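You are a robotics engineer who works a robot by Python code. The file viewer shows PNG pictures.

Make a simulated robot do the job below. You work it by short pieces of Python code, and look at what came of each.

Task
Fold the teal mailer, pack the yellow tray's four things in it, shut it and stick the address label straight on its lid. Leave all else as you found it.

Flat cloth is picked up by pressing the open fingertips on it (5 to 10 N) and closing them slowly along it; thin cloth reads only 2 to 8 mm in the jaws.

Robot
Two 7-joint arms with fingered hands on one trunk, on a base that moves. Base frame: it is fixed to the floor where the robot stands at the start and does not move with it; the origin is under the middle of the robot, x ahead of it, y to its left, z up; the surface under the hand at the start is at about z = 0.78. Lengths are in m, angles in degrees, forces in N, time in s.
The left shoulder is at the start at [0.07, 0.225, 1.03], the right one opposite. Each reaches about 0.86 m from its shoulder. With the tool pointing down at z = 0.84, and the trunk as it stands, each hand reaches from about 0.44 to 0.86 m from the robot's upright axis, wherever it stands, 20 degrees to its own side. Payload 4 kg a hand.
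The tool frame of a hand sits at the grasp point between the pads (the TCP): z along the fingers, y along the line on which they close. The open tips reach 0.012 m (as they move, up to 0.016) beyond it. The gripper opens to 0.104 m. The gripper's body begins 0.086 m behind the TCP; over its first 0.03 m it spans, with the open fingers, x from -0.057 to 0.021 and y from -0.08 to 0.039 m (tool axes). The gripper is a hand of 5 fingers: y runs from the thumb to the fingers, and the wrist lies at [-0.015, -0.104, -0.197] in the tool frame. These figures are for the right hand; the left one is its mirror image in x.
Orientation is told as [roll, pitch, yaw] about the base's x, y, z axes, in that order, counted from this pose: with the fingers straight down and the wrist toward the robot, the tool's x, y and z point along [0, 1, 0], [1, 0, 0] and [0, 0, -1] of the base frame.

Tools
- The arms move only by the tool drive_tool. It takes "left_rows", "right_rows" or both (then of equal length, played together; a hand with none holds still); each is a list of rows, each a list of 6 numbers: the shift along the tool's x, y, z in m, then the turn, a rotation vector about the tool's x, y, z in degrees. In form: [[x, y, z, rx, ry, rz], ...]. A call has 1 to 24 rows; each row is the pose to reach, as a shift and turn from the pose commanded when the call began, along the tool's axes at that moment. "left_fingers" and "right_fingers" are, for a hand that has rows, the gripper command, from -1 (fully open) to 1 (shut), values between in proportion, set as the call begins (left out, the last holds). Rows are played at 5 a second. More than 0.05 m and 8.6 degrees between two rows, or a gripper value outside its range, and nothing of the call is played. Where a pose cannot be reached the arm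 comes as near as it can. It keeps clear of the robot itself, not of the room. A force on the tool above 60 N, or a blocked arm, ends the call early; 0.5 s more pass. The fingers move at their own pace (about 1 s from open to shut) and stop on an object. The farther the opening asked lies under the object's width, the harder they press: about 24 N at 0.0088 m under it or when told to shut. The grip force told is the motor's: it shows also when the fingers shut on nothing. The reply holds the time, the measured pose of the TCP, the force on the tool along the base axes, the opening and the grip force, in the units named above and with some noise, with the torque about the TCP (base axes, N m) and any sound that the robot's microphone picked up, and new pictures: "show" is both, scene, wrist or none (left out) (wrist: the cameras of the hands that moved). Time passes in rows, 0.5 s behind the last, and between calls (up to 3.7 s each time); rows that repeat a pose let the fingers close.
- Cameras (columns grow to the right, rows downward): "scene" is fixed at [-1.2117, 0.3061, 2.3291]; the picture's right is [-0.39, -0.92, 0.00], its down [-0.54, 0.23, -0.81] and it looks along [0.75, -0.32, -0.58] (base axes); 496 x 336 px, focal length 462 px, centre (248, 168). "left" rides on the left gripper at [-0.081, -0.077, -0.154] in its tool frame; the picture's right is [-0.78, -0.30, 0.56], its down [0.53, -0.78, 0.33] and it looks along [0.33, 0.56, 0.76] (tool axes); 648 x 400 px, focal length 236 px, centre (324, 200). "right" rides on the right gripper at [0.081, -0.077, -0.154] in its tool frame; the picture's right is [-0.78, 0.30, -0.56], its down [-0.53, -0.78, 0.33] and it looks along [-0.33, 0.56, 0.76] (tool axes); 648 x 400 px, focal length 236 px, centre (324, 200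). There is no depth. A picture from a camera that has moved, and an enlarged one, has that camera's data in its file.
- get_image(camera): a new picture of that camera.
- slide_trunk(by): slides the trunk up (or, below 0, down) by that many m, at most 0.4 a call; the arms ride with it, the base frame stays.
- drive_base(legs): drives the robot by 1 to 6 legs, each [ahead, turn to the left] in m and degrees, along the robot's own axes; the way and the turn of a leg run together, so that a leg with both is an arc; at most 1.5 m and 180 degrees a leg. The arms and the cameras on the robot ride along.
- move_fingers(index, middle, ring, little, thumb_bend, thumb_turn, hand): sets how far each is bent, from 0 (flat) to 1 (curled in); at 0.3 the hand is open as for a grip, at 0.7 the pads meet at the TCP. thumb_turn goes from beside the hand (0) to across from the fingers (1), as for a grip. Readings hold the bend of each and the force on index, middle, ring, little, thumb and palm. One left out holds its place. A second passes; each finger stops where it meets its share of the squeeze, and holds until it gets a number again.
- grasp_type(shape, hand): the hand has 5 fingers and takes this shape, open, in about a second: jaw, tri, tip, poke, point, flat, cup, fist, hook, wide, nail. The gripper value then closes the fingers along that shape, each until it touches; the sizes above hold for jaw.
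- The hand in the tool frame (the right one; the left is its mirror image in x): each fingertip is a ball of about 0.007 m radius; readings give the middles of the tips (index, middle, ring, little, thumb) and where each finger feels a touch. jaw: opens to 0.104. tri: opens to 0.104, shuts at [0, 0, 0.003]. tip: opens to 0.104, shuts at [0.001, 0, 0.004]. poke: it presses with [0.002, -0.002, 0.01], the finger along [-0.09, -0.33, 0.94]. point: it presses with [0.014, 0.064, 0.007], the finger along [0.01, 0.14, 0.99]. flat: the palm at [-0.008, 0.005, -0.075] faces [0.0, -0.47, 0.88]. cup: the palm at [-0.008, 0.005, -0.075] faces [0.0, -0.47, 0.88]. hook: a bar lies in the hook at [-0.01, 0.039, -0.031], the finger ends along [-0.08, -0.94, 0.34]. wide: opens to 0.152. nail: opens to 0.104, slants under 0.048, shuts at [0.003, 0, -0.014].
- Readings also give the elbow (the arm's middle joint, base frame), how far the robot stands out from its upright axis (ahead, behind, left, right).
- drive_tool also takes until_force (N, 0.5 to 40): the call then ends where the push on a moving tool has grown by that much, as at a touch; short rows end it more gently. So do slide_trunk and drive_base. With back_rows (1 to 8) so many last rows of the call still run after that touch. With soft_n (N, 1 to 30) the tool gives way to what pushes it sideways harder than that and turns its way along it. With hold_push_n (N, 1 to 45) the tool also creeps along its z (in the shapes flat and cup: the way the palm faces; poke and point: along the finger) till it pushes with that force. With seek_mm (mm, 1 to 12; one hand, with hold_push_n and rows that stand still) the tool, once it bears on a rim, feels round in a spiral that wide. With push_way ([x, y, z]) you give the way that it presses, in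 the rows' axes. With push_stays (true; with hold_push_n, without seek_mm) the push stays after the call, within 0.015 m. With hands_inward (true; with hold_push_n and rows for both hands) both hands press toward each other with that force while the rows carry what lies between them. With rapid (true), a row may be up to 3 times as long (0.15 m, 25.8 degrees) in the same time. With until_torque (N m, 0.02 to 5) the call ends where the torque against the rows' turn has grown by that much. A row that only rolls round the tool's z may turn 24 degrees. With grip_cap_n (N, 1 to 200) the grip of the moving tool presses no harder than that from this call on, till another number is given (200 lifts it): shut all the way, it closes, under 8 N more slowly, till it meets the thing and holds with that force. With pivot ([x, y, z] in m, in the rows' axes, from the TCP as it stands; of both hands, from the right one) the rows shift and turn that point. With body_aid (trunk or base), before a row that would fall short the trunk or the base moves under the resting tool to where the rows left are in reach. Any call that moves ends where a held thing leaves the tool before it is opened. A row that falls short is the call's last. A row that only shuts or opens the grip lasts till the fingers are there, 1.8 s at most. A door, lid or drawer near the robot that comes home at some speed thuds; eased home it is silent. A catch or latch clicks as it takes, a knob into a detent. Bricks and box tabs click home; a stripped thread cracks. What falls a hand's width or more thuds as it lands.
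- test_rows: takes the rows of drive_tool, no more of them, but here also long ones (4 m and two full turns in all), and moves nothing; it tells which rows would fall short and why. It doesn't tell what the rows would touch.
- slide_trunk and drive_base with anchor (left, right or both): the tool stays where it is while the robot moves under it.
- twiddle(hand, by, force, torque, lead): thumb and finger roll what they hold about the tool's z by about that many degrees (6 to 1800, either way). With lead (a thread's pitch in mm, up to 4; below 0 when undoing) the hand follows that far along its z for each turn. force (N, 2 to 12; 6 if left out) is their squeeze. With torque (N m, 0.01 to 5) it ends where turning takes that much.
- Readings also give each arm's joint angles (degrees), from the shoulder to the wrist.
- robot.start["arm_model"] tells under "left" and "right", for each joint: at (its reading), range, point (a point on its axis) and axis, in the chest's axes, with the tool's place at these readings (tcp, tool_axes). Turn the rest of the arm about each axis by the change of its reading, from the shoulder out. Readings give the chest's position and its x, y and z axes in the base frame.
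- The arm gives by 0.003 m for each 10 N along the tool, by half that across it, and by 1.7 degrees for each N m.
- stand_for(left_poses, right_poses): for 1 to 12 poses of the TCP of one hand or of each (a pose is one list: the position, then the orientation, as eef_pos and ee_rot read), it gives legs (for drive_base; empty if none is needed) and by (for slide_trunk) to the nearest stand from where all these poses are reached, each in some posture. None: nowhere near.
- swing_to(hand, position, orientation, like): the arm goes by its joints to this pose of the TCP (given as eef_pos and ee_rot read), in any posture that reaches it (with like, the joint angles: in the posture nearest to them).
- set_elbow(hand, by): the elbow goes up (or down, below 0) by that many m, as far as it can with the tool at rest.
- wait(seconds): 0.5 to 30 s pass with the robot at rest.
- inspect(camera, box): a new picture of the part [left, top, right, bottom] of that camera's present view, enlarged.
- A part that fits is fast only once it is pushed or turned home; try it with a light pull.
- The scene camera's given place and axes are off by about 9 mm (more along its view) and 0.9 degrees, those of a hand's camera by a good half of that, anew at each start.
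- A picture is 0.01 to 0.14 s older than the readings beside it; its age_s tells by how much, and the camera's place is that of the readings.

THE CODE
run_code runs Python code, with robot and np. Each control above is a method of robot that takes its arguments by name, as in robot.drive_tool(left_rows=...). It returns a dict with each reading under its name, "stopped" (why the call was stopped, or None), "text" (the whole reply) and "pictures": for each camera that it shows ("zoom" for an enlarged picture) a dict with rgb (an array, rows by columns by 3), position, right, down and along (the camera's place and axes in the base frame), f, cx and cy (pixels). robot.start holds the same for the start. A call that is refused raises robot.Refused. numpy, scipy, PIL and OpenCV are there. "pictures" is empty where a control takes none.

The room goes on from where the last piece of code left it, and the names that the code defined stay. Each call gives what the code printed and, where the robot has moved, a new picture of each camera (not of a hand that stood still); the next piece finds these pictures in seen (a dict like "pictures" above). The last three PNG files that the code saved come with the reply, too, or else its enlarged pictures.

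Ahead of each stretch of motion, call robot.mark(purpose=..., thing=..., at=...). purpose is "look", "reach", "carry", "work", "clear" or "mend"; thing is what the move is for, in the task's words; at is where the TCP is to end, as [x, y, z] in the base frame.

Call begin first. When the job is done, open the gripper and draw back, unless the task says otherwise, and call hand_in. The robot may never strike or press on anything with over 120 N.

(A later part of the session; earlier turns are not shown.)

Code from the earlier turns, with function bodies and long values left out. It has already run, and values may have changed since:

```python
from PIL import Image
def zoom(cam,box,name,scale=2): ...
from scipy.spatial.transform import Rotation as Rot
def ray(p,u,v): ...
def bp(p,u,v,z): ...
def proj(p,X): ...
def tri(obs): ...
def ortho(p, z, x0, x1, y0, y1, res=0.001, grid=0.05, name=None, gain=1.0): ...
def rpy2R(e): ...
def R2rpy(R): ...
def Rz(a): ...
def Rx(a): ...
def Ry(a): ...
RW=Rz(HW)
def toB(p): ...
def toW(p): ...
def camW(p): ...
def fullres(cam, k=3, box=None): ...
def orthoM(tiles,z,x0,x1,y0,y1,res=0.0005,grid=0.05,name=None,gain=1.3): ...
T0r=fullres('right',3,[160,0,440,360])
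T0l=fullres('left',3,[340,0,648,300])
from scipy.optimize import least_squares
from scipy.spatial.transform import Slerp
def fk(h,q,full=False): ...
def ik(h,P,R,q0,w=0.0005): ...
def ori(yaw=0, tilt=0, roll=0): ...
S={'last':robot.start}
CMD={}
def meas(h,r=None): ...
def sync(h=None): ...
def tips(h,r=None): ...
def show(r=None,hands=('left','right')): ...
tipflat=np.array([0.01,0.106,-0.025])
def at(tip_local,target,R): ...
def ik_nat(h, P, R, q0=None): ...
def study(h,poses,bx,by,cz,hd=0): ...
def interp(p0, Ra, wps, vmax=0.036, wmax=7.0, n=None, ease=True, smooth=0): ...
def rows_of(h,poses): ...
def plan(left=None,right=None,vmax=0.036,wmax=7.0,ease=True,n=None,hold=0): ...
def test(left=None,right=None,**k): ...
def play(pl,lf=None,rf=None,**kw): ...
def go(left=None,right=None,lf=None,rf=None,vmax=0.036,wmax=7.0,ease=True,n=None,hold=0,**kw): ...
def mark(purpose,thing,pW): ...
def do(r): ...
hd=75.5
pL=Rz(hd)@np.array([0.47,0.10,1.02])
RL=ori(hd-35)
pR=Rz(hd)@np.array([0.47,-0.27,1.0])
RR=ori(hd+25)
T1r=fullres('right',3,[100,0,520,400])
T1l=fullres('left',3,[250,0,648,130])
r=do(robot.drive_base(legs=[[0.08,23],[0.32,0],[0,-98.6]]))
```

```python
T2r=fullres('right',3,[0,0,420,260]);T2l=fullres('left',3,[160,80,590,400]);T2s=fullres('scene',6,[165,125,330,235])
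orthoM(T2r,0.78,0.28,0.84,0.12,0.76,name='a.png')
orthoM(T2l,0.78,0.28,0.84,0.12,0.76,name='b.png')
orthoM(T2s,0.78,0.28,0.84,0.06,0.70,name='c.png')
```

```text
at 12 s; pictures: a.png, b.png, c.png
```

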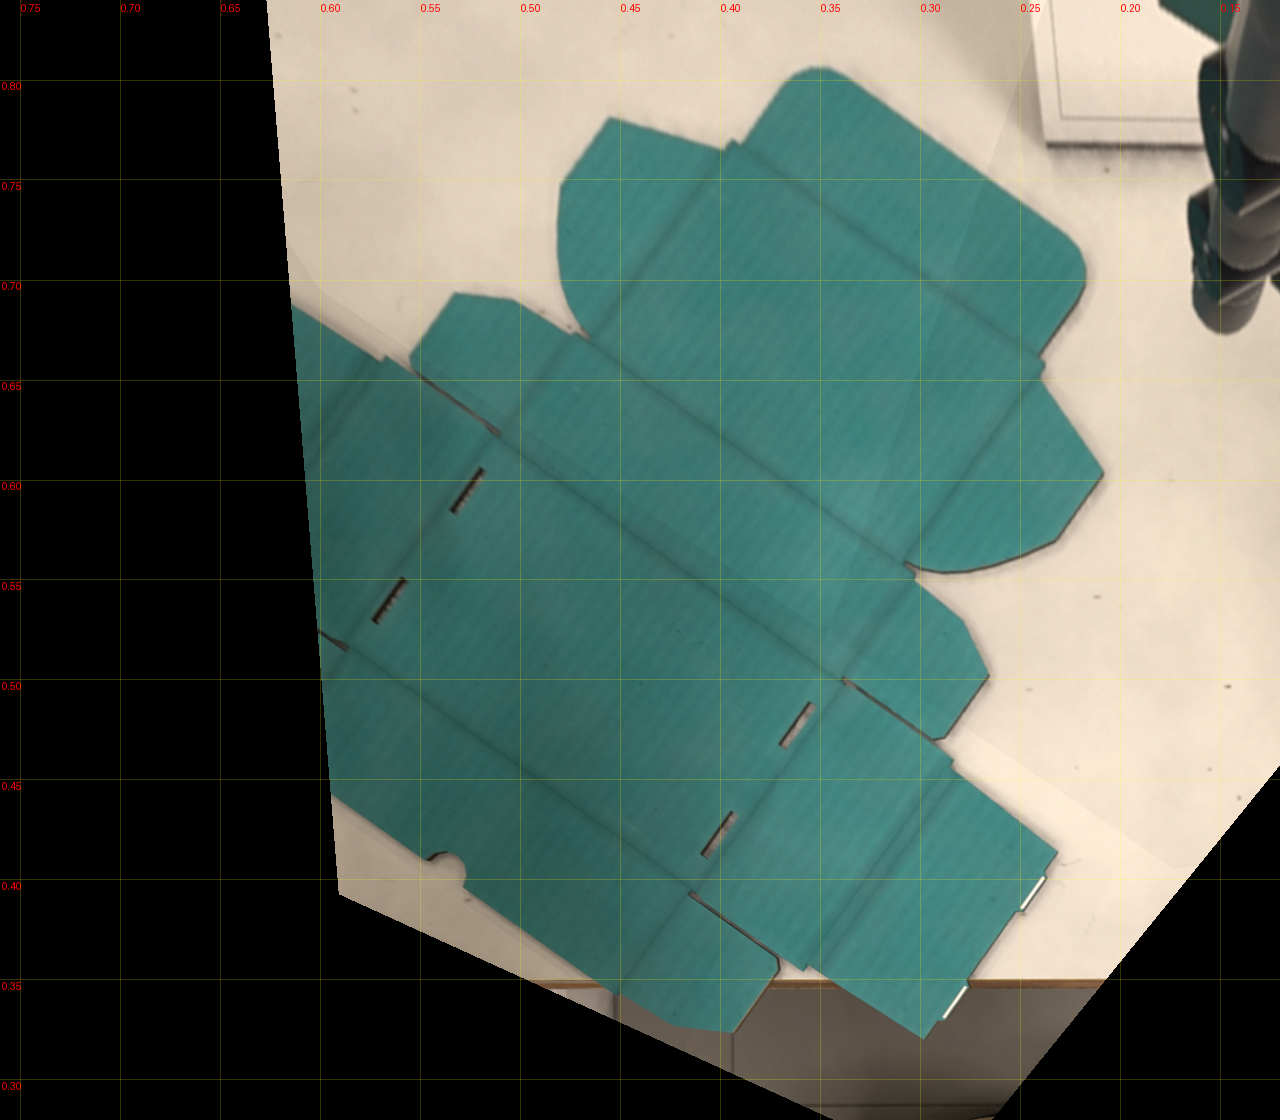

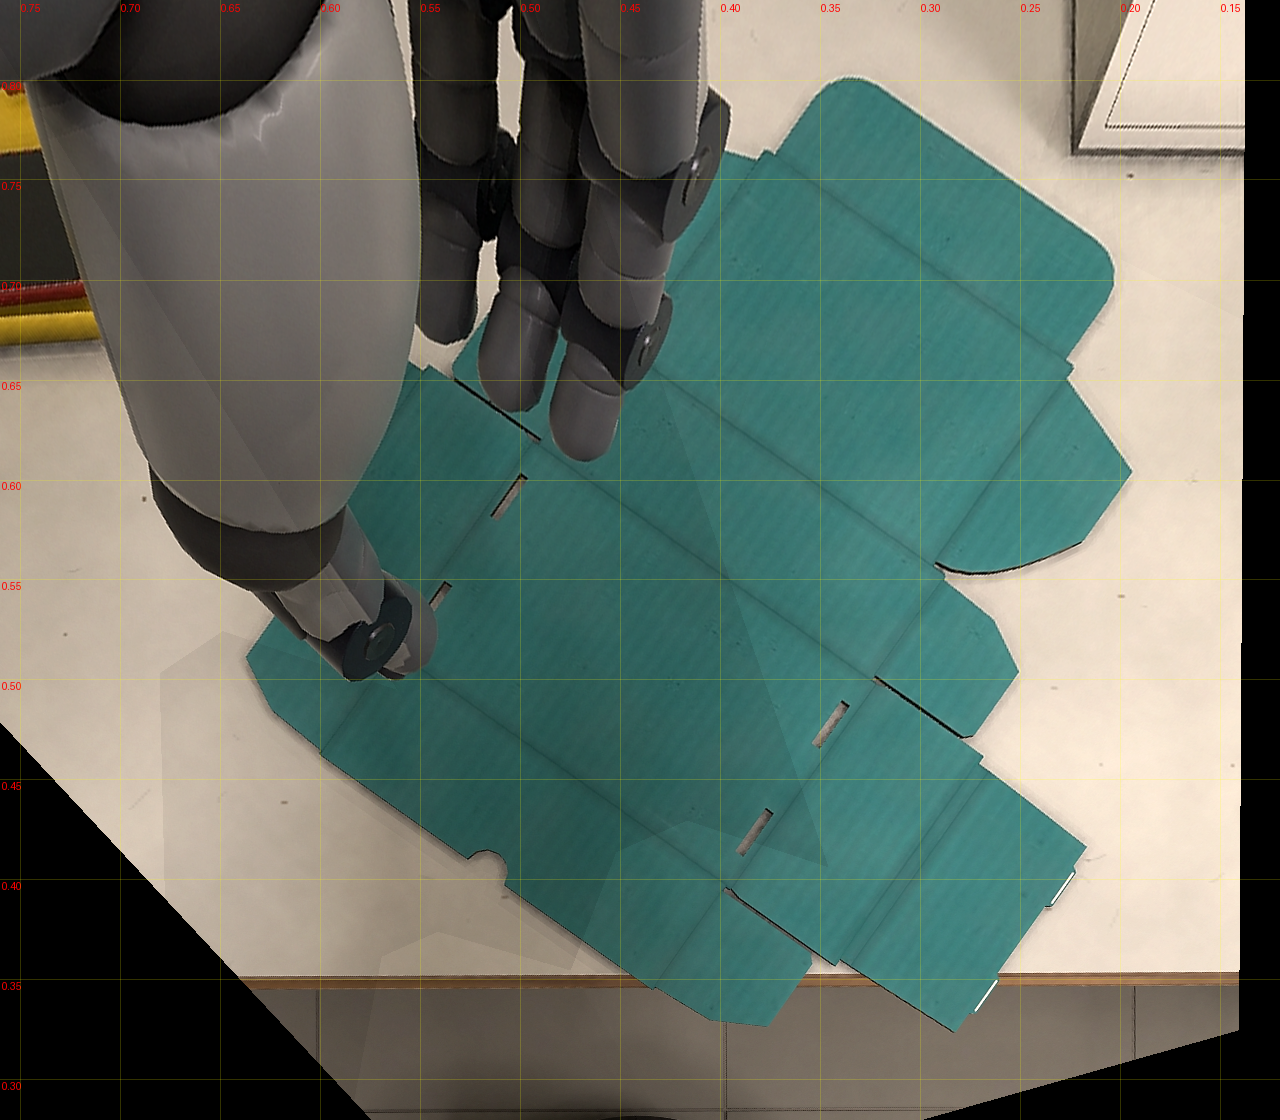

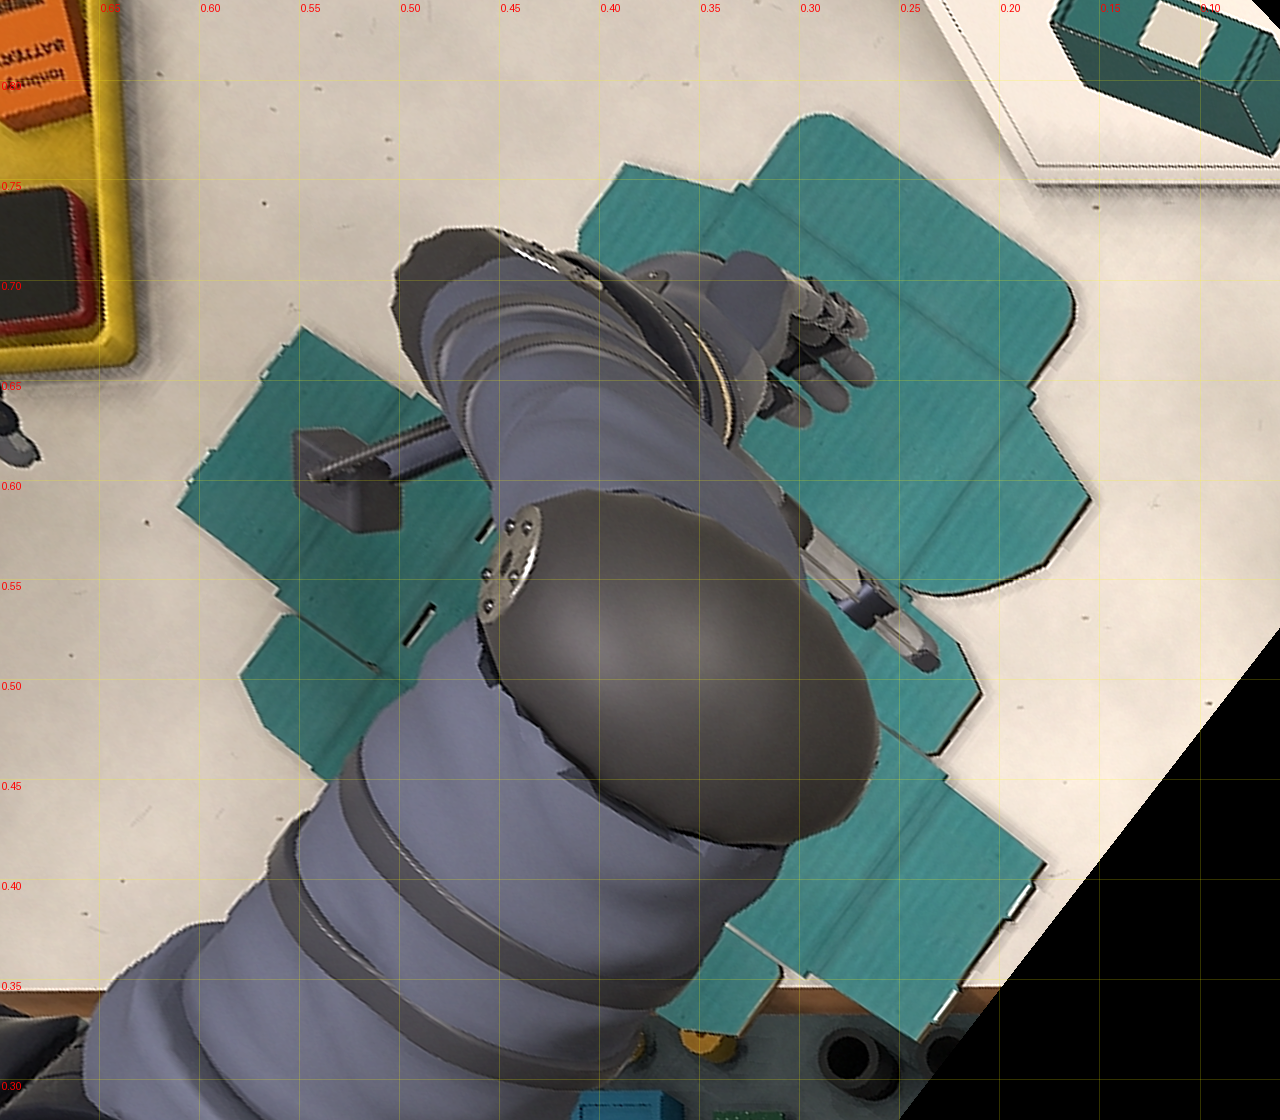

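```python
V={'r0':('right',T0r[0],0.84,0.76,.0005),'l0':('left',T0l[0],0.84,1.06,.0005),'l1':('left',T1l[0],0.84,0.76,.0005),'r1':('right',T1r[0],0.92,1.06,.0007),
   'r2':('right',T2r[0],0.84,0.76,.0005),'l2':('left',T2l[0],0.84,0.76,.0005),'s':('scene',T2s[0],0.84,0.70,.0005)}
F={'s1':dict(r0=(119,489),l0=(733,465),l1=(131,465),l2=(144,499),s=(147,523)),
's2':dict(r0=(37,627),l0=(654,602),l1=(51,602),l2=(65,635),s=(71,656)),
's3':dict(r0=(262,799),l0=(874,772),l1=(273,774),l2=(284,802),s=(280,819),r1=(623,685)),
's4':dict(r0=(52,897),l0=(670,868),l1=(68,871),l2=(83,899),s=(85,913),r1=(474,755)),
's5':dict(l0=(1096,868),l1=(495,871),r2=(467,900),l2=(505,897),r1=(783,755)),
's6':dict(r0=(1123,174),r2=(1106,170),l2=(1130,176),s=(1096,208)),
's7':dict(r0=(1112,597),r2=(1097,597),l2=(1121,596),s=(1084,620)),
's8':dict(r2=(1228,687),s=(1209,704)),
's10':dict(s=(389,140),r2=(354,90),r1=(706,185)),
'n1':dict(r0=(448,857),l0=(1060,828),l1=(459,828),r2=(427,860),l2=(468,858)),
'n2':dict(r0=(483,884),l0=(1097,855),l1=(495,855),r2=(463,887),l2=(505,885),r1=(782,745)),
'e1':dict(r0=(220,651),l0=(837,623),l1=(233,621),l2=(246,657),s=(240,676),r1=(595,579)),
'e2':dict(r0=(752,1029),l1=(759,998),r2=(733,1033),l2=(768,1026),s=(739,1034),r1=(972,849)),
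'i1':dict(r0=(941,1035),l1=(944,1005),r2=(923,1039),l2=(955,1032),s=(917,1040),r1=(1108,853)),
'i2':dict(r0=(1074,850),r2=(1058,852),l2=(1087,847),s=(1044,862)),
'i3':dict(r0=(152,472),l0=(769,449),l1=(165,444),s=(177,507)),
'w1':dict(r0=(1121,474),r2=(1104,473),l2=(1132,471),s=(1089,497)),
'w2':dict(r2=(610,117),s=(625,163),r1=(888,203)),
'be':dict(r0=(1006,675),r2=(989,675),l2=(1019,671),s=(980,691)),
'FR':dict(r0=(738,832),l1=(745,802),r2=(719,835),l2=(755,832),s=(724,846),r1=(963,707)),
'BR':dict(r0=(816,724),r2=(797,725),l2=(831,724),s=(797,741)),
'FL':dict(r0=(411,599),l1=(422,570),r2=(390,601),s=(419,625)),
'BL':dict(r2=(468,491),l2=(509,496))}
def Rc(p): return np.array([p['right'],p['down'],p['along']]).T
OBS=[]  # (feature, cam, camera position, camera axes, unit ray in camera axes, view)
for f,o in F.items():
    for v,(c,rw) in o.items():
        cam,p,x1,y1,res=V[v];X=np.array([x1-rw*res,y1-c*res,0.78]);d=Rc(p).T@(X-p['position']);OBS.append((f,cam,p['position'],Rc(p),d/np.linalg.norm(d),v))
def BA(OBS,extra=None,zprior=(0.78,0.01)):
    names=sorted({o[0] for o in OBS});views=sorted({o[5] for o in OBS});cams=['left','right','scene']
    X0=[]
    for n in names:
        o=[o for o in OBS if o[0]==n][0];d=o[3]@o[4];X0.append(o[2]+d*(0.78-o[2][2])/d[2])
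    nv=len(views)
    x0=np.r_[np.zeros(18),0.78,np.zeros(6*nv),np.ravel(X0)]
    def res(x):
        C=x[:18].reshape(3,6);zt=x[18];D=x[19:19+6*nv].reshape(-1,6);X=x[19+6*nv:].reshape(-1,3);out=[]
        RC=Rot.from_rotvec(C[:,3:]).as_matrix();RD=Rot.from_rotvec(D[:,3:]).as_matrix()
        for f,cam,pos,R,d,v in OBS:
            i=cams.index(cam);j=views.index(v)
            o=pos+R@C[i,:3]+D[j,:3];dd=RD[j]@R@RC[i]@d
            e=X[names.index(f)]-o;out.append((e-dd*(e@dd))/0.0005)
        for i,c in enumerate(cams):
            k=1 if c=='scene' else 0.55
            out.append(C[i,:3]/(0.009*k)*[1,1,0.6 if c=='scene' else 1]);out.append(C[i,3:]/np.radians(0.9*k))
        out.append(D[:,:3].ravel()/0.0005);out.append(D[:,3:].ravel()/np.radians(0.1))
        out.append([(zt-zprior[0])/zprior[1]])
        for n,Xi in zip(names,X):
            if n[0]=='s': out.append([(Xi[2]-zt)/0.0001])
        if extra: out.append(extra(C,zt,dict(zip(names,X))))
        return np.concatenate(out)
    s=least_squares(res,x0,x_scale=0.01,loss='soft_l1')
    x=s.x;print('rms',np.sqrt(np.mean(s.fun[:3*len(OBS)]**2))*0.5,'mm; zt',x[18])
    cov=np.linalg.inv(s.jac.T@s.jac);print('sd zt',np.sqrt(cov[18,18]))
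    C=x[:18].reshape(3,6)
    for c,ci in zip(cams,C):print(c,np.round(ci[:3]*1000,1),np.round(np.degrees(ci[3:]),2))
    return dict(zip(cams,C)),x[18],dict(zip(names,x[19+6*nv:].reshape(-1,3)))
CAL,ZT,PT=BA(OBS)
for n,v in PT.items():print(n,v,'h %.1f mm'%((v[2]-ZT)*1000))
print(S['last']['left_fingertips'],S['last']['left_bend'])
```

```text
rms 0.18021837971476162 mm; zt 0.7833910873261957
sd zt 0.004721577900269814
left [-5.6  1.6  3.2] [-0.04  0.15  0.44]
right [ 1.7 -1.   8.9] [-0.37  0.18 -0.03]
scene [ -2.7 -11.6  -2.3] [ 0.56 -0.44  0.47]
BL [0.5929 0.5088 0.7861] h 2.7 mm
BR [0.4793 0.3514 0.7865] h 3.2 mm
FL [0.54   0.5465 0.7863] h 2.9 mm
FR [0.4268 0.3892 0.7864] h 3.0 mm
be [0.5043 0.2589 0.7853] h 1.9 mm
e1 [0.5152 0.6389 0.7863] h 2.9 mm
e2 [0.3314 0.3831 0.7856] h 2.2 mm
i1 [0.328  0.2914 0.7855] h 2.1 mm
i2 [0.4181 0.2261 0.7853] h 2.0 mm
i3 [0.6014 0.6716 0.786 ] h 2.6 mm
n1 [0.4154 0.5302 0.7852] h 1.8 mm
n2 [0.4019 0.5122 0.7858] h 2.4 mm
s1 [0.5955 0.6904 0.7834] h 0.0 mm
s10 [0.7888 0.5652 0.7834] h -0.0 mm
s2 [0.5283 0.7301 0.7834] h 0.0 mm
s3 [0.4443 0.6219 0.7834] h -0.0 mm
s4 [0.397  0.723  0.7834] h 0.0 mm
s5 [0.3962 0.5127 0.7834] h 0.0 mm
s6 [0.7502 0.201  0.7834] h -0.0 mm
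s7 [0.5424 0.2071 0.7834] h 0.0 mm
s8 [0.4987 0.143  0.7834] h -0.0 mm
w1 [0.6021 0.2028 0.7852] h 1.9 mm
w2 [0.772  0.4392 0.7869] h 3.5 mm
[[-0.006, 0.0277, 0.0039], [0.0113, 0.0267, 0.0042], [0.0272, 0.0286, 0.0001], [0.0437, 0.0302, -0.0126], [-0.0006, -0.0279, 0.0024]] [0.55, 0.55, 0.54, 0.55, 0.54, 1.0]
at 12 s; pictures: none, as the robot has not moved
```

```python
def cal(p,cam):
    q=dict(p);R=Rc(p);C=CAL[cam];R2=R@Rot.from_rotvec(C[3:]).as_matrix()
    q['position']=p['position']+R@C[:3];q['right'],q['down'],q['along']=R2.T
    return q
def tiles(cam,k=3,box=None): return [cal(p,cam) for p in fullres(cam,k,box)]
def local(T,c,yaw):
    out=[]
    for p in T:
        q=dict(p);Rm=Rz(-yaw);q['position']=Rm@(p['position']-[c[0],c[1],0])
        for k in ['right','down','along']:q[k]=Rm@p[k]
        out.append(q)
    return out
c0=np.mean([PT[k] for k in ['FR','FL','BR','BL']],0);yaw0=-35.77
orthoM(local([cal(p,'left') for p in T2l],c0,yaw0),ZT+.003,-0.14,0.33,-0.26,0.26,res=0.0004,grid=0.02,name='a.png')
orthoM(local([cal(p,'right') for p in T2r],c0,yaw0),ZT+.003,-0.14,0.33,-0.26,0.26,res=0.0004,grid=0.02,name='b.png')
RLh=ori(yaw0,1.6)
pT=c0+Rz(yaw0)@[-0.024,0.055,0];pT[2]=0.786+0.0105
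mark('reach','teal mailer',pT)
r=go(left=[(pT+[0,0,0.05],RLh),(pT+[0,0,0.012],RLh)]);show(r,['left'])
r=go(left=[(pT-[0,0,0.014],RLh)],vmax=0.003,ease=False,until_force=3);show(r,['left']);print(tips('left'))
```

```text
t 14.6 stopped: None | base [-0.0451  0.3964] -0.4 chest z 1.2009
left p [0.522  0.5066 0.8066] rpy [ -0.2  -1.5 -35.9] F [-0.2 -0.   0.6] M [-0.01 -0.02 -0.01] w 0.0398 gf 0.0 ff [0.0, 0.0, 0.0, 0.0, 0.0, 0.0]
    q [34.2, 31.1, -45.5, 95.0, 41.1, -60.3, 6.7] elbow [0.2003 0.7789 0.9702]
  >> left joints allow a turn about the tool's z of: [160.0, -120.0]
t 16.3 stopped: stopped in row 6 (left hand): the force on the tool changed by as much as was asked; the commanded pose now lies on the row's line, as far along as the tool got | base [-0.0451  0.3964] -0.4 chest z 1.2009
left p [0.5226 0.5067 0.7953] rpy [ -0.2  -1.6 -35.8] F [0.5 0.2 0.9] M [0.01 0.01 0.02] w 0.0397 gf 0.1 ff [0.0, 0.0, 0.1, 0.0, 0.4, 0.0]
    q [33.5, 30.7, -45.8, 93.8, 40.7, -58.9, 6.1] elbow [0.202  0.7754 0.9668]
  >> left_touch: [-, -, -, -, [-0.0037, -0.032, 0.0122]]
  >> left joints allow a turn about the tool's z of: [160.0, -120.0]
  >> stopped in row 6 (left hand): the force on the tool changed by as much as was asked; the commanded pose now lies on the row's line, as far along as the tool got
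[[0.5416 0.4856 0.7922]
 [0.551  0.5002 0.7918]
 [0.5617 0.512  0.7959]
 [0.5724 0.5247 0.8086]
 [0.4997 0.5225 0.7921]]
at 16 s; pictures: scene, left, a.png, b.png
```

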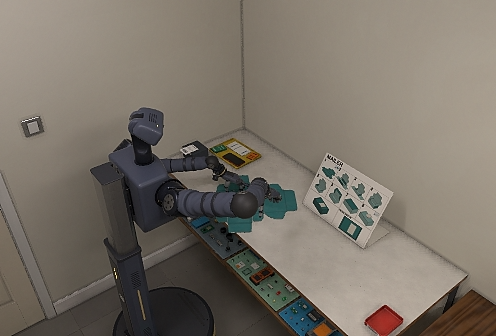

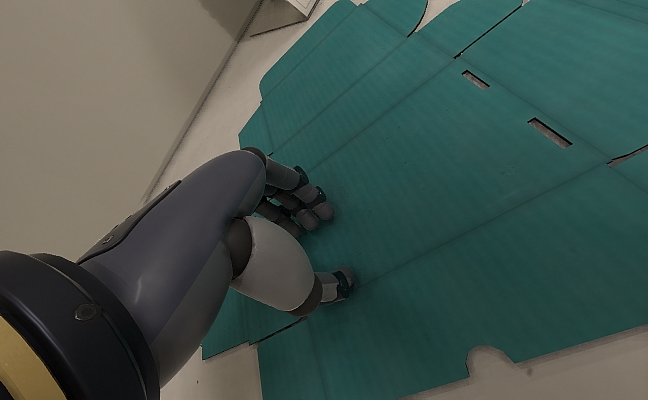

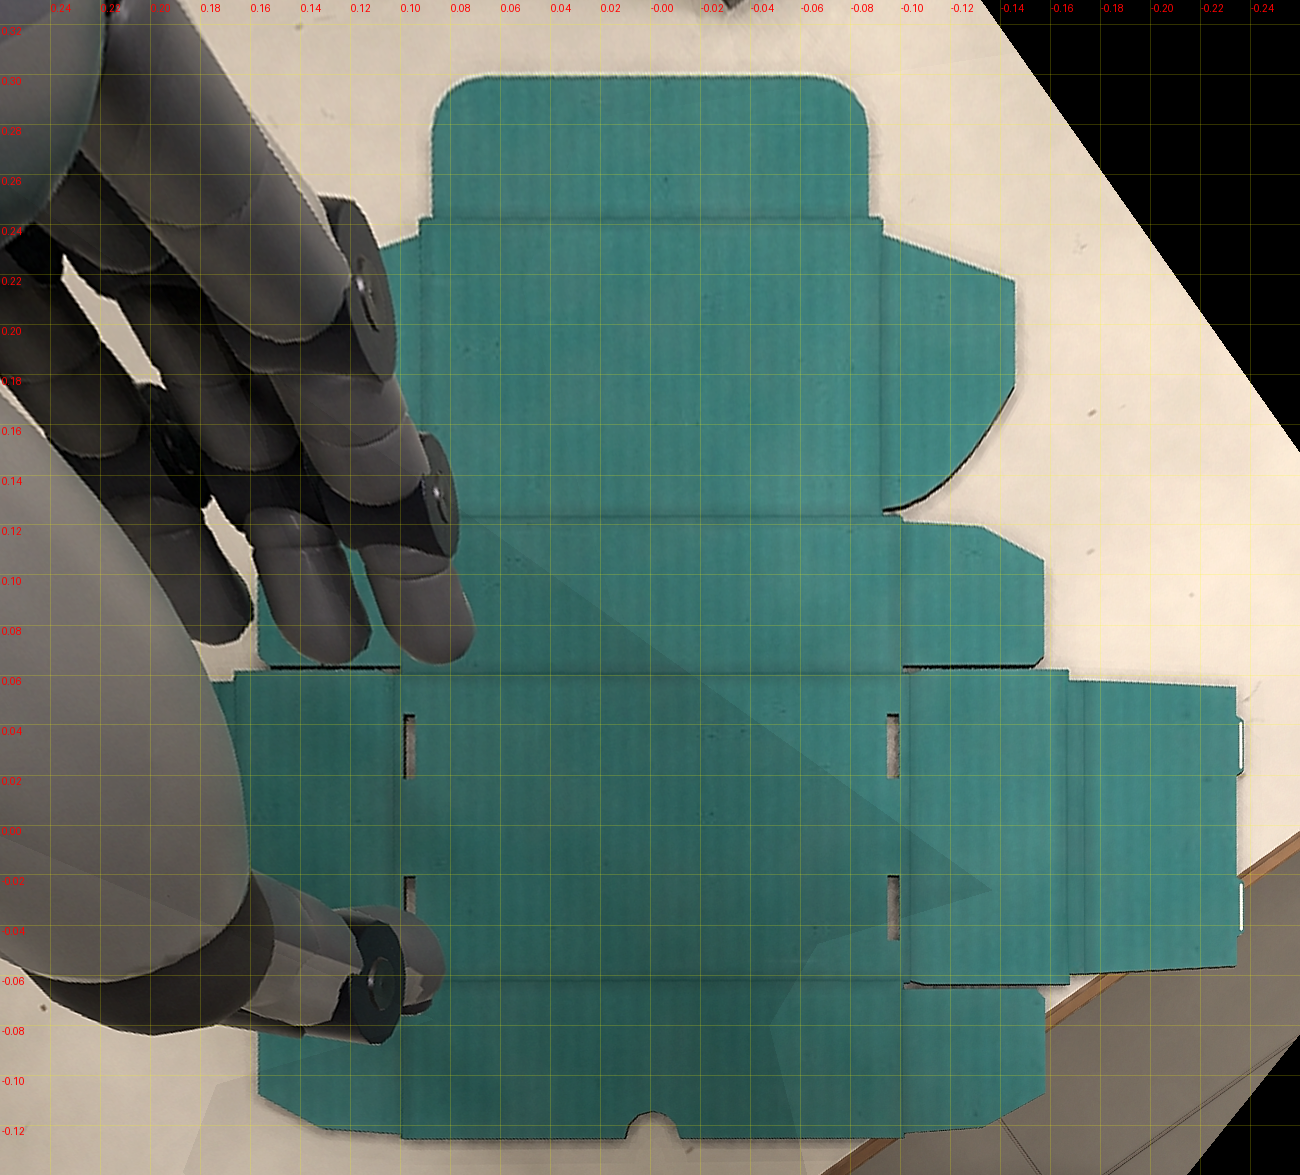

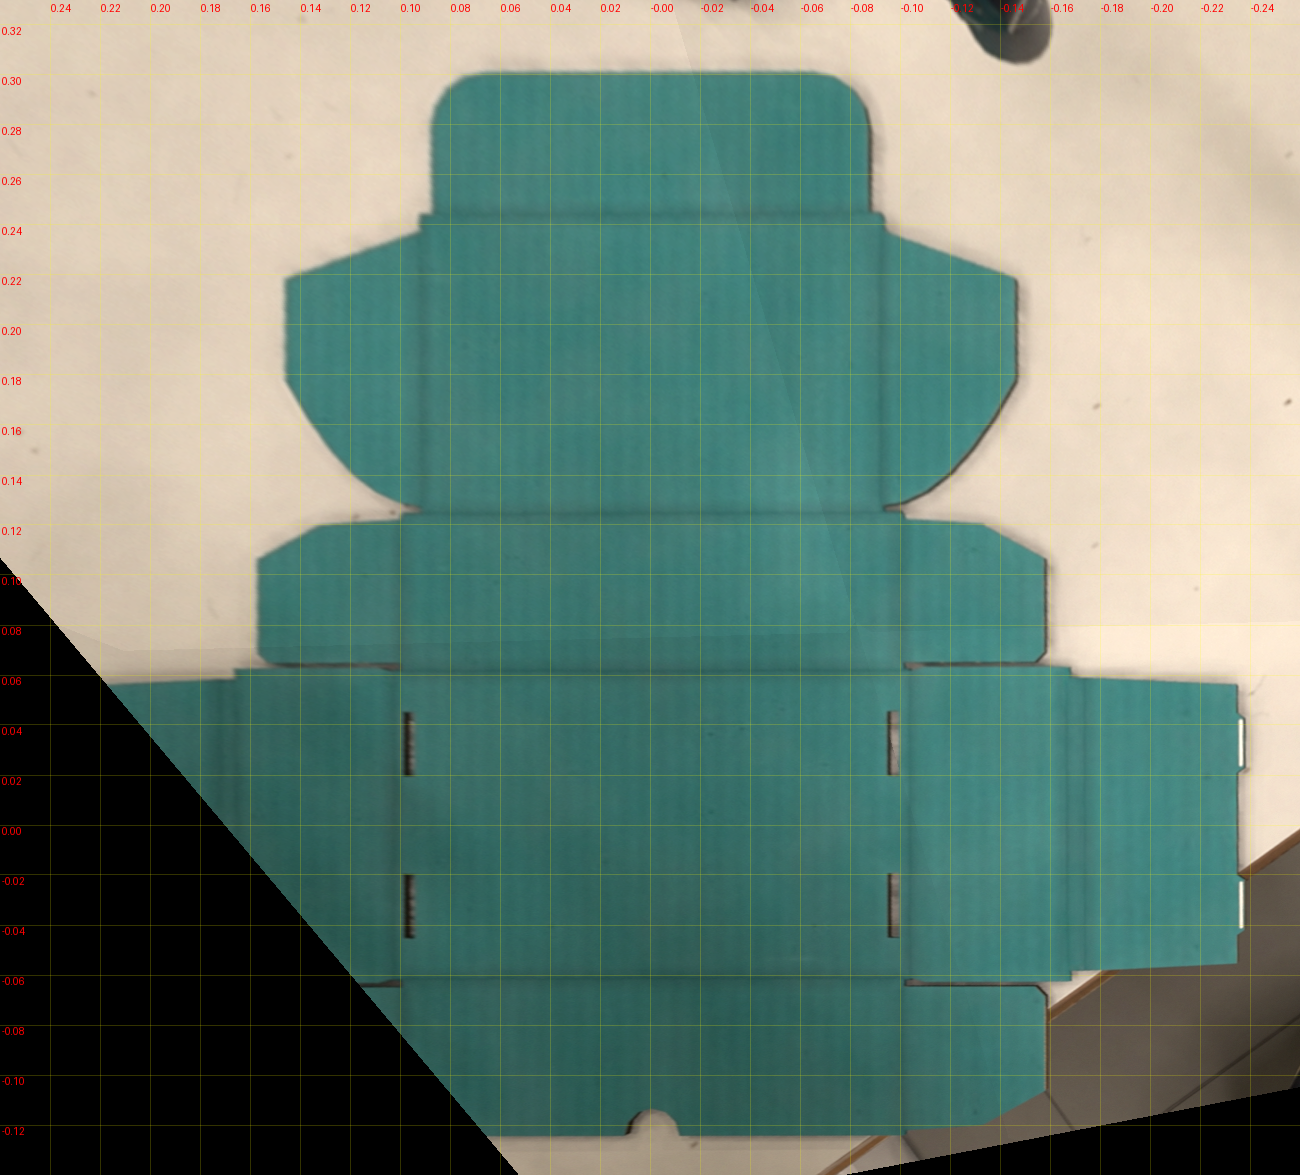

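```python
CAL,ZT,PT=BA(OBS,zprior=(0.7797,0.0003))
c0=np.mean([PT[k] for k in ['FR','FL','BR','BL']],0);print(c0, np.linalg.norm(PT['FL']-PT['FR']))
for nm,T,cam in (('l',T2l,'left'),):
    p=T[0];q=cal(p,cam)
    for (c,rw) in [(300,976),(1200,972)]:
        X=np.array([0.84-rw*.0005,0.76-c*.0005,0.78]);d=Rc(q)@(Rc(p).T@(X-p['position']));print('edge',q['position']+d*(ZT-q['position'][2])/d[2])
sync('left')
mark('work','teal mailer',[0.365,0.455,0.795])
p,R=CMD['left']
r=go(left=[(p-[0,0,0.001],ori(yaw0,-0.5))],n=3,hold=2,hold_push_n=7);show(r,['left']);print(tips('left'))
```

```text
rms 0.18010515878598296 mm; zt 0.77971421971793
sd zt 0.0003000663733954575
left [-3.8  2.8  5.8] [-0.04  0.15  0.44]
right [-0.   0.1 11.4] [-0.37  0.17 -0.04]
scene [-2.5 -9.4 -2.3] [ 0.55 -0.44  0.47]
[0.51   0.4491 0.7827] 0.1940070297851553
edge [0.3572 0.6147 0.7797]
edge [0.3562 0.169  0.7797]
t 17.6 stopped: None | base [-0.0451  0.3964] -0.4 chest z 1.2006
left p [0.5226 0.5065 0.7942] rpy [ -0.1   0.1 -35.8] F [-1.1  1.3  8.6] M [-0.    0.03 -0.06] w 0.0404 gf 0.1 ff [3.4, 0.8, 0.1, 0.1, 3.8, 0.1]
    q [34.6, 29.9, -46.3, 92.6, 40.9, -60.5, 6.0] elbow [0.2088 0.7702 0.9674]
  >> left_mean force: [0.81, 0.28, 7.01]
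  >> left_touch: [[-0.0106, 0.0281, 0.0118], [0.0068, 0.025, 0.0121], -, -, [-0.004, -0.0321, 0.0125]]
  >> right_mean force: [0.05, 0.1, -0.01]
  >> left joints allow a turn about the tool's z of: [120.0, -120.0]
[[0.5415 0.4854 0.7903]
 [0.5508 0.5    0.7899]
 [0.5617 0.5118 0.794 ]
 [0.5726 0.5243 0.8067]
 [0.4996 0.5223 0.7918]]
at 18 s; pictures: scene
```

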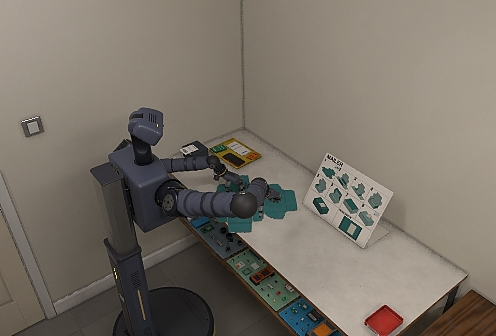

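```python
p0,Ra=CMD['left']
off=Rz(-yaw0)@(p0-c0)
def lpose(c,yaw): 
    p=np.array([c[0],c[1],0])+Rz(yaw)@[off[0],off[1],0];p[2]=CMD['left'][0][2]
    return p,Rz(yaw-yaw0)@Ra
cT=np.array([0.386,0.40,0])
f=0.75
r=go(left=[lpose(c0+(cT-c0)*f,yaw0*(1-f))],vmax=0.016,wmax=4.5,hold_push_n=7,push_stays=True);show(r,['left'])
Tl=tiles('left',2)
orthoM(Tl,0.7825,0.25,0.75,0.12,0.70,name='a.png',grid=0.02)
print(c0+(cT-c0)*f,yaw0*(1-f))
```

```text
t 20.0 stopped: None | base [-0.0451  0.3964] -0.4 chest z 1.1997
left p [0.4047 0.4711 0.794 ] rpy [ 0.2 -0.3 -8.8] F [3.4 0.6 7.9] M [ 0.02 -0.2   0.03] w 0.0424 gf 0.0 ff [0.9, 5.7, 0.1, 0.0, 0.0, 0.0]
    q [16.3, 24.3, -47.3, 117.6, 3.3, -82.2, 44.5] elbow [0.1259 0.7423 0.9093]
  >> left_touch: [[-0.0099, 0.028, 0.0104], [0.0086, 0.0262, 0.0108], -, -, -]
  >> left joints allow a turn about the tool's z of: [240.0, -70.0]
[0.417  0.4123 0.1957] -8.9425
at 20 s; pictures: scene, left, a.png
```

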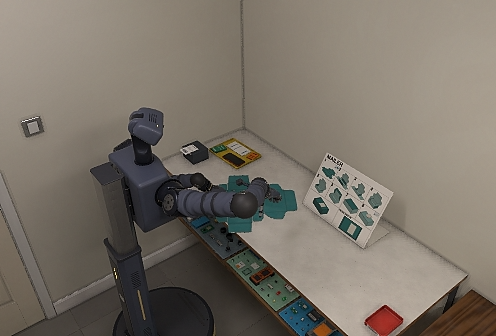

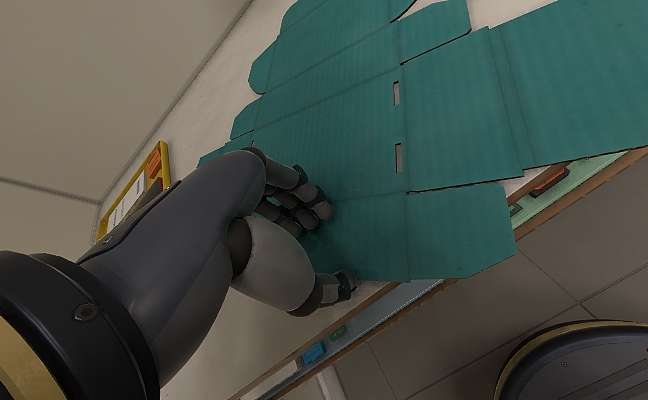

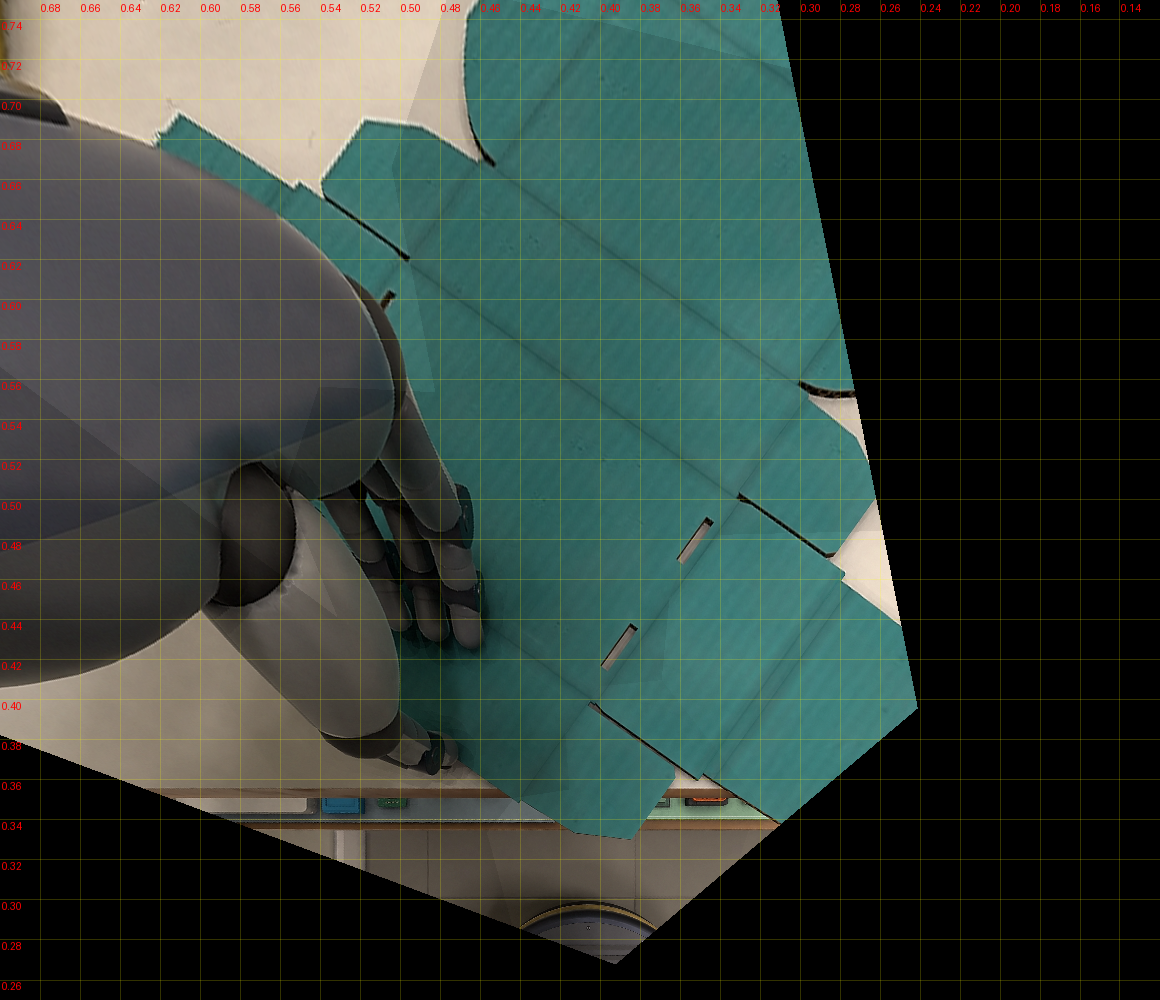

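```python
def tipl(h,i): return np.array(S['last'][h+'_fingertips'][i])
IDX={'left':np.array([-0.006,0.0275,0.0039]),'right':np.array([0.006,0.0275,0.0039])}
def pocket(h,c,yaw,b,hy,z):
    s=1 if h=='left' else -1
    t=np.array([c[0],c[1],0])+Rz(yaw)@[b,s*0.181,0];t[2]=z
    R=ori(hy,-10)
    return t-R@IDX[h],R
pr_=pocket('right',c0,yaw0,0.073,20,0.788)
Rf=ori(95,15);pf=at(tipflat,[0.50,0.37,0.79],Rf)
rows=rows_of('right',[(pr_[0]+[0,0,.05],pr_[1]),pr_,(pr_[0]+[0.0,-0.05,.05],ori(50,5)),(pf+[0,-.1,0.02],Rf),(pf,Rf)])
print(robot.test_rows(right_rows=rows)['text'])
study('right',[('pocket',)+pr_,('flat',pf,Rf)],-0.045,0.396,1.2)
```

```text
right hand would fall short: row 1, 2, 3, 4, 5 (row 1: joint 1, 2 at its end (1 is at the shoulder); short by 0.02 m and 1.0 degrees; another posture of the arm reaches the last pose; with body_aid the robot looks for a place from which the rows are in reach)
right fingertips at the last pose, as now bent (base frame): [[0.449, -0.41, 0.75], [0.456, -0.425, 0.749], [0.46, -0.442, 0.753], [0.459, -0.458, 0.771], [0.344, -0.453, 0.721]]
pocket   [ 47.  45. -72. 109.  40. -66.  44.] err 0.000 0.0 elbow [ 0.21 -0.05  1.04] wrist [0.38 0.21 1.01]
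flat     [ 45.  21. -46.  47.  99. -74. -95.] err 0.000 0.0 elbow [0.25 0.06 0.99] wrist [0.55 0.13 0.9 ]
at 20 s; pictures: scene
```

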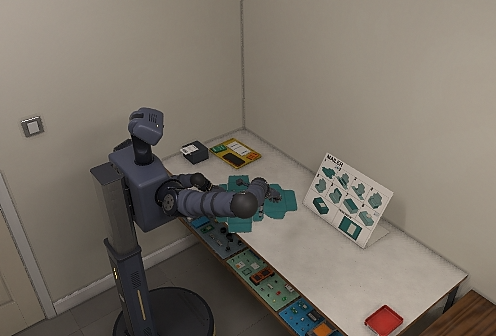

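```python
def swing(h,p,R,like=None):
    k={} if like is None else {'like':[float(x) for x in like]}
    r=do(robot.swing_to(hand=h,position=[float(x) for x in toB(p)],orientation=[float(x) for x in R2rpy(RW@R)],**k));sync(h);return r
pl_=pocket('left',c0,yaw0,0.073,-40,0.788)
mark('mend','teal mailer',pl_[0])
sync('left');p,R=CMD['left']
r=go(left=[(p+[0.015,0.005,0.025],R),(pl_[0]+[-0.02,0,0.045],pl_[1]),(pl_[0]+[0,0,0.03],pl_[1])]);show(r,['left'])
mark('reach','teal mailer',pr_[0])
r=swing('right',pr_[0]+[0,0,0.08],pr_[1],[47,45,-72,109,40,-66,44]);show(r)
```

```text
!! left off by [-0.0025 -0.0019 -0.0058] 0.9
t 22.5 stopped: None | base [-0.0451  0.3964] -0.4 chest z 1.1997
left p [0.6562 0.573  0.8208] rpy [ -0.5  10.7 -40.3] F [-0.5  0.   0.5] M [ 0.01  0.02 -0.02] w 0.0407 gf 0.1 ff [0.0, 0.0, 0.1, 0.0, 0.0, 0.1]
    q [59.0, 14.3, -40.3, 41.8, 53.4, -67.3, -28.8] elbow [0.3126 0.6897 1.0481]
  >> left joints allow a turn about the tool's z of: [10.0, -100.0]
t 26.1 stopped: None | base [-0.0451  0.3964] -0.4 chest z 1.2002
left p [0.6573 0.571  0.8201] rpy [ -0.4  10.7 -40.1] F [ 0.4 -0.2 -0.2] M [-0.02 -0.    0.  ] w 0.0407 gf 0.1 ff [0.0, 0.0, 0.0, 0.0, 0.0, 0.0]
    q [58.8, 14.2, -39.9, 41.8, 52.9, -67.2, -28.8] elbow [0.3123 0.6901 1.0471]
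right p [0.4411 0.2434 0.877 ] rpy [ 0.1  9.9 19.9] F [-0.  -0.1  0.1] M [-0.    0.02  0.04] w 0.1039 gf 0.1 ff [0.0, 0.0, 0.1, 0.1, 0.0, 0.1]
    q [53.5, 47.1, -66.8, 115.8, 47.8, -75.8, 43.9] elbow [ 0.2216 -0.0562  1.0697]
at 26 s; pictures: scene, right, left
```

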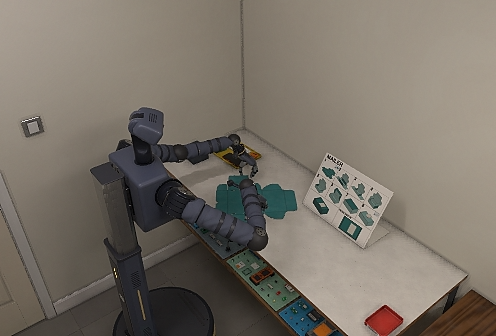

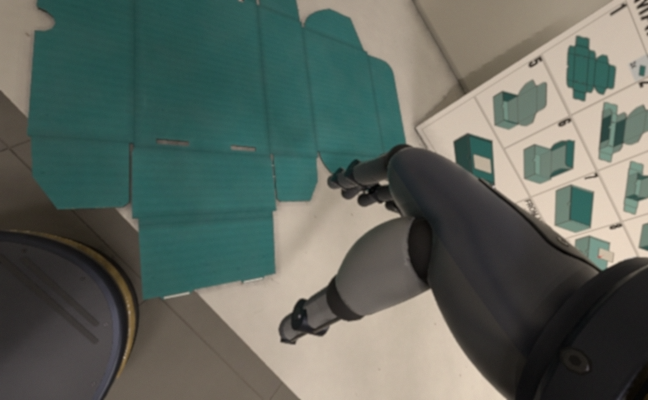

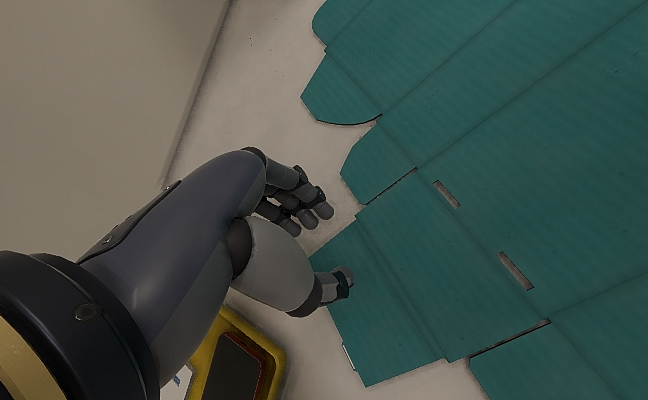

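```python
Tl=tiles('left',2);Tr=tiles('right',2)
A=orthoM(local(Tl,c0,yaw0),0.7825,-0.10,0.2,0.0,0.3,grid=0.02);B=orthoM(local(Tr,c0,yaw0),0.7825,-0.10,0.2,-0.3,0.0,grid=0.02)
I=Image.new('RGB',(1200,600));I.paste(A,(0,0));I.paste(B,(600,0));I.save('a.png')
zoom('right',[420,20,648,260],'b.png')
T3l,T3r=Tl,Tr
```

```text
at 26 s; pictures: a.png, b.png
```

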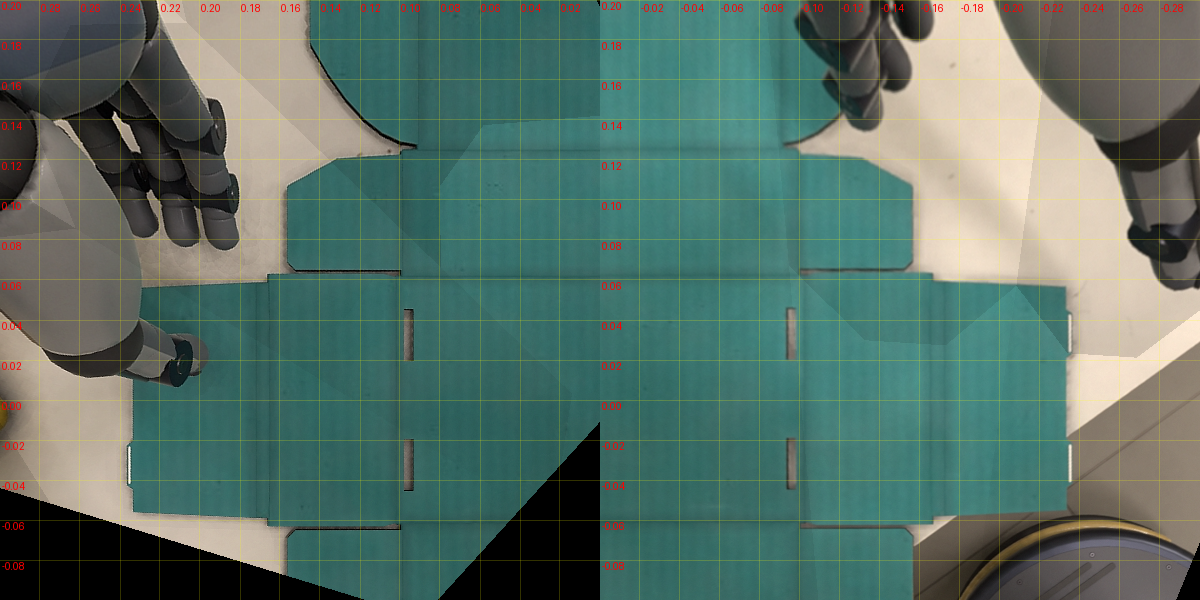

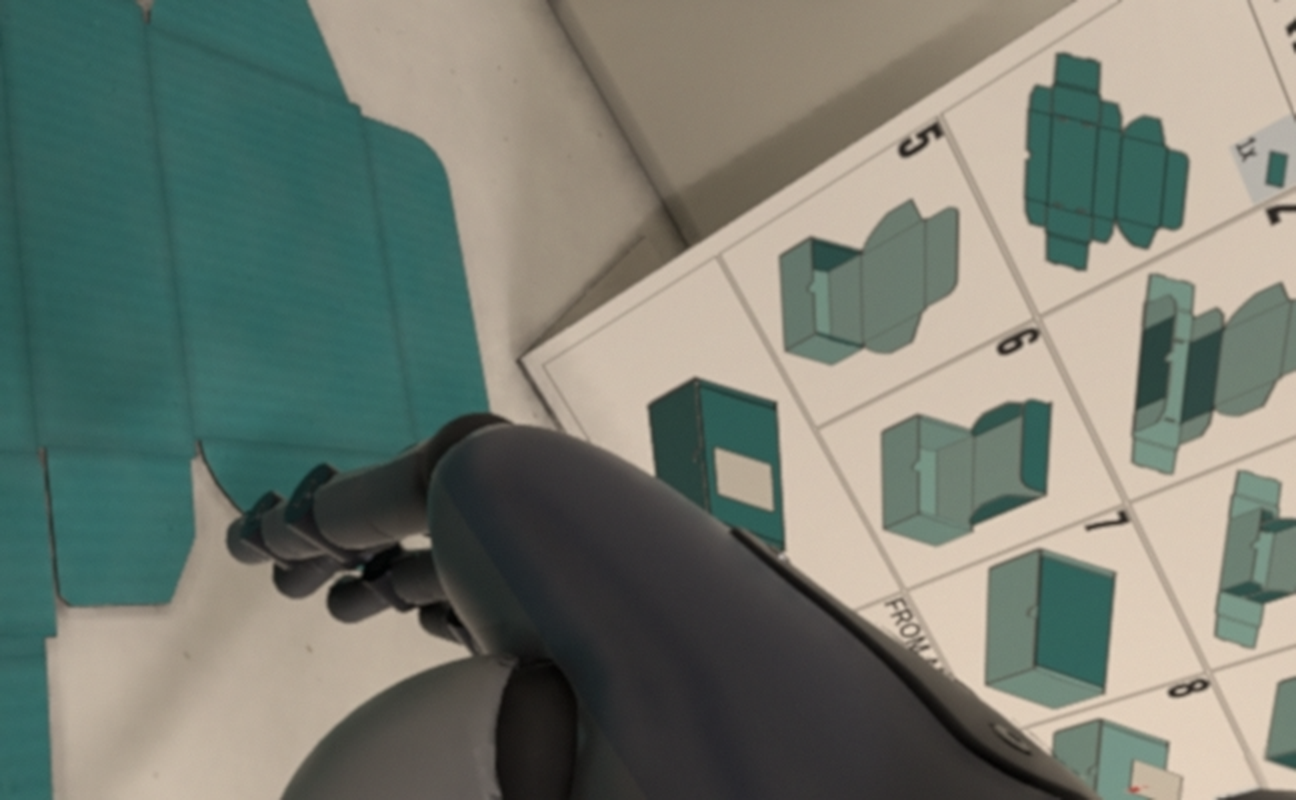

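```python
sync()
pl_=pocket('left',c0,yaw0,0.073,-40,0.7885);pr_=pocket('right',c0,yaw0,0.073,20,0.7885)
mark('reach','teal mailer',pl_[0])
r=go(left=[(pl_[0]+[0,0,0.008],pl_[1]),pl_],right=[(pr_[0]+[0,0,0.015],pr_[1]),pr_],rf=0.23,vmax=0.018);show(r)
print(tips('left'));print(tips('right'))
```

```text
t 27.9 stopped: None | base [-0.0451  0.3964] -0.4 chest z 1.2001
left p [0.6582 0.5762 0.798 ] rpy [  0.2  10.2 -40. ] F [ 0.2 -0.8  0.2] M [-0.    0.02  0.  ] w 0.0407 gf 0.0 ff [0.1, 0.0, 0.0, 0.0, 0.0, 0.0]
    q [58.0, 13.2, -39.7, 38.1, 53.0, -63.6, -31.6] elbow [0.3119 0.6839 1.0418]
right p [0.4407 0.2455 0.7969] rpy [ 0.  10.3 19.9] F [-0.9 -0.5 -0.5] M [0.05 0.01 0.01] w 0.0395 gf 0.1 ff [1.1, 0.1, 0.0, 0.0, 0.1, 0.0]
    q [47.1, 44.8, -71.3, 108.7, 39.8, -66.9, 43.9] elbow [ 0.2142 -0.049   1.0395]
  >> right_touch: [[0.0108, 0.0267, 0.0115], -, -, -, -]
  >> left joints allow a turn about the tool's z of: [10.0, -90.0]
  >> right joints allow a turn about the tool's z of: [130.0, -200.0]
[[0.6745 0.5552 0.7889]
 [0.685  0.5678 0.7893]
 [0.6973 0.579  0.7929]
 [0.7108 0.5891 0.8052]
 [0.6365 0.5934 0.8   ]]
[[0.4616 0.2588 0.7881]
 [0.4688 0.2437 0.788 ]
 [0.4755 0.2285 0.792 ]
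 [0.4851 0.2157 0.803 ]
 [0.4154 0.2364 0.7986]]
at 28 s; pictures: scene, right, left
```

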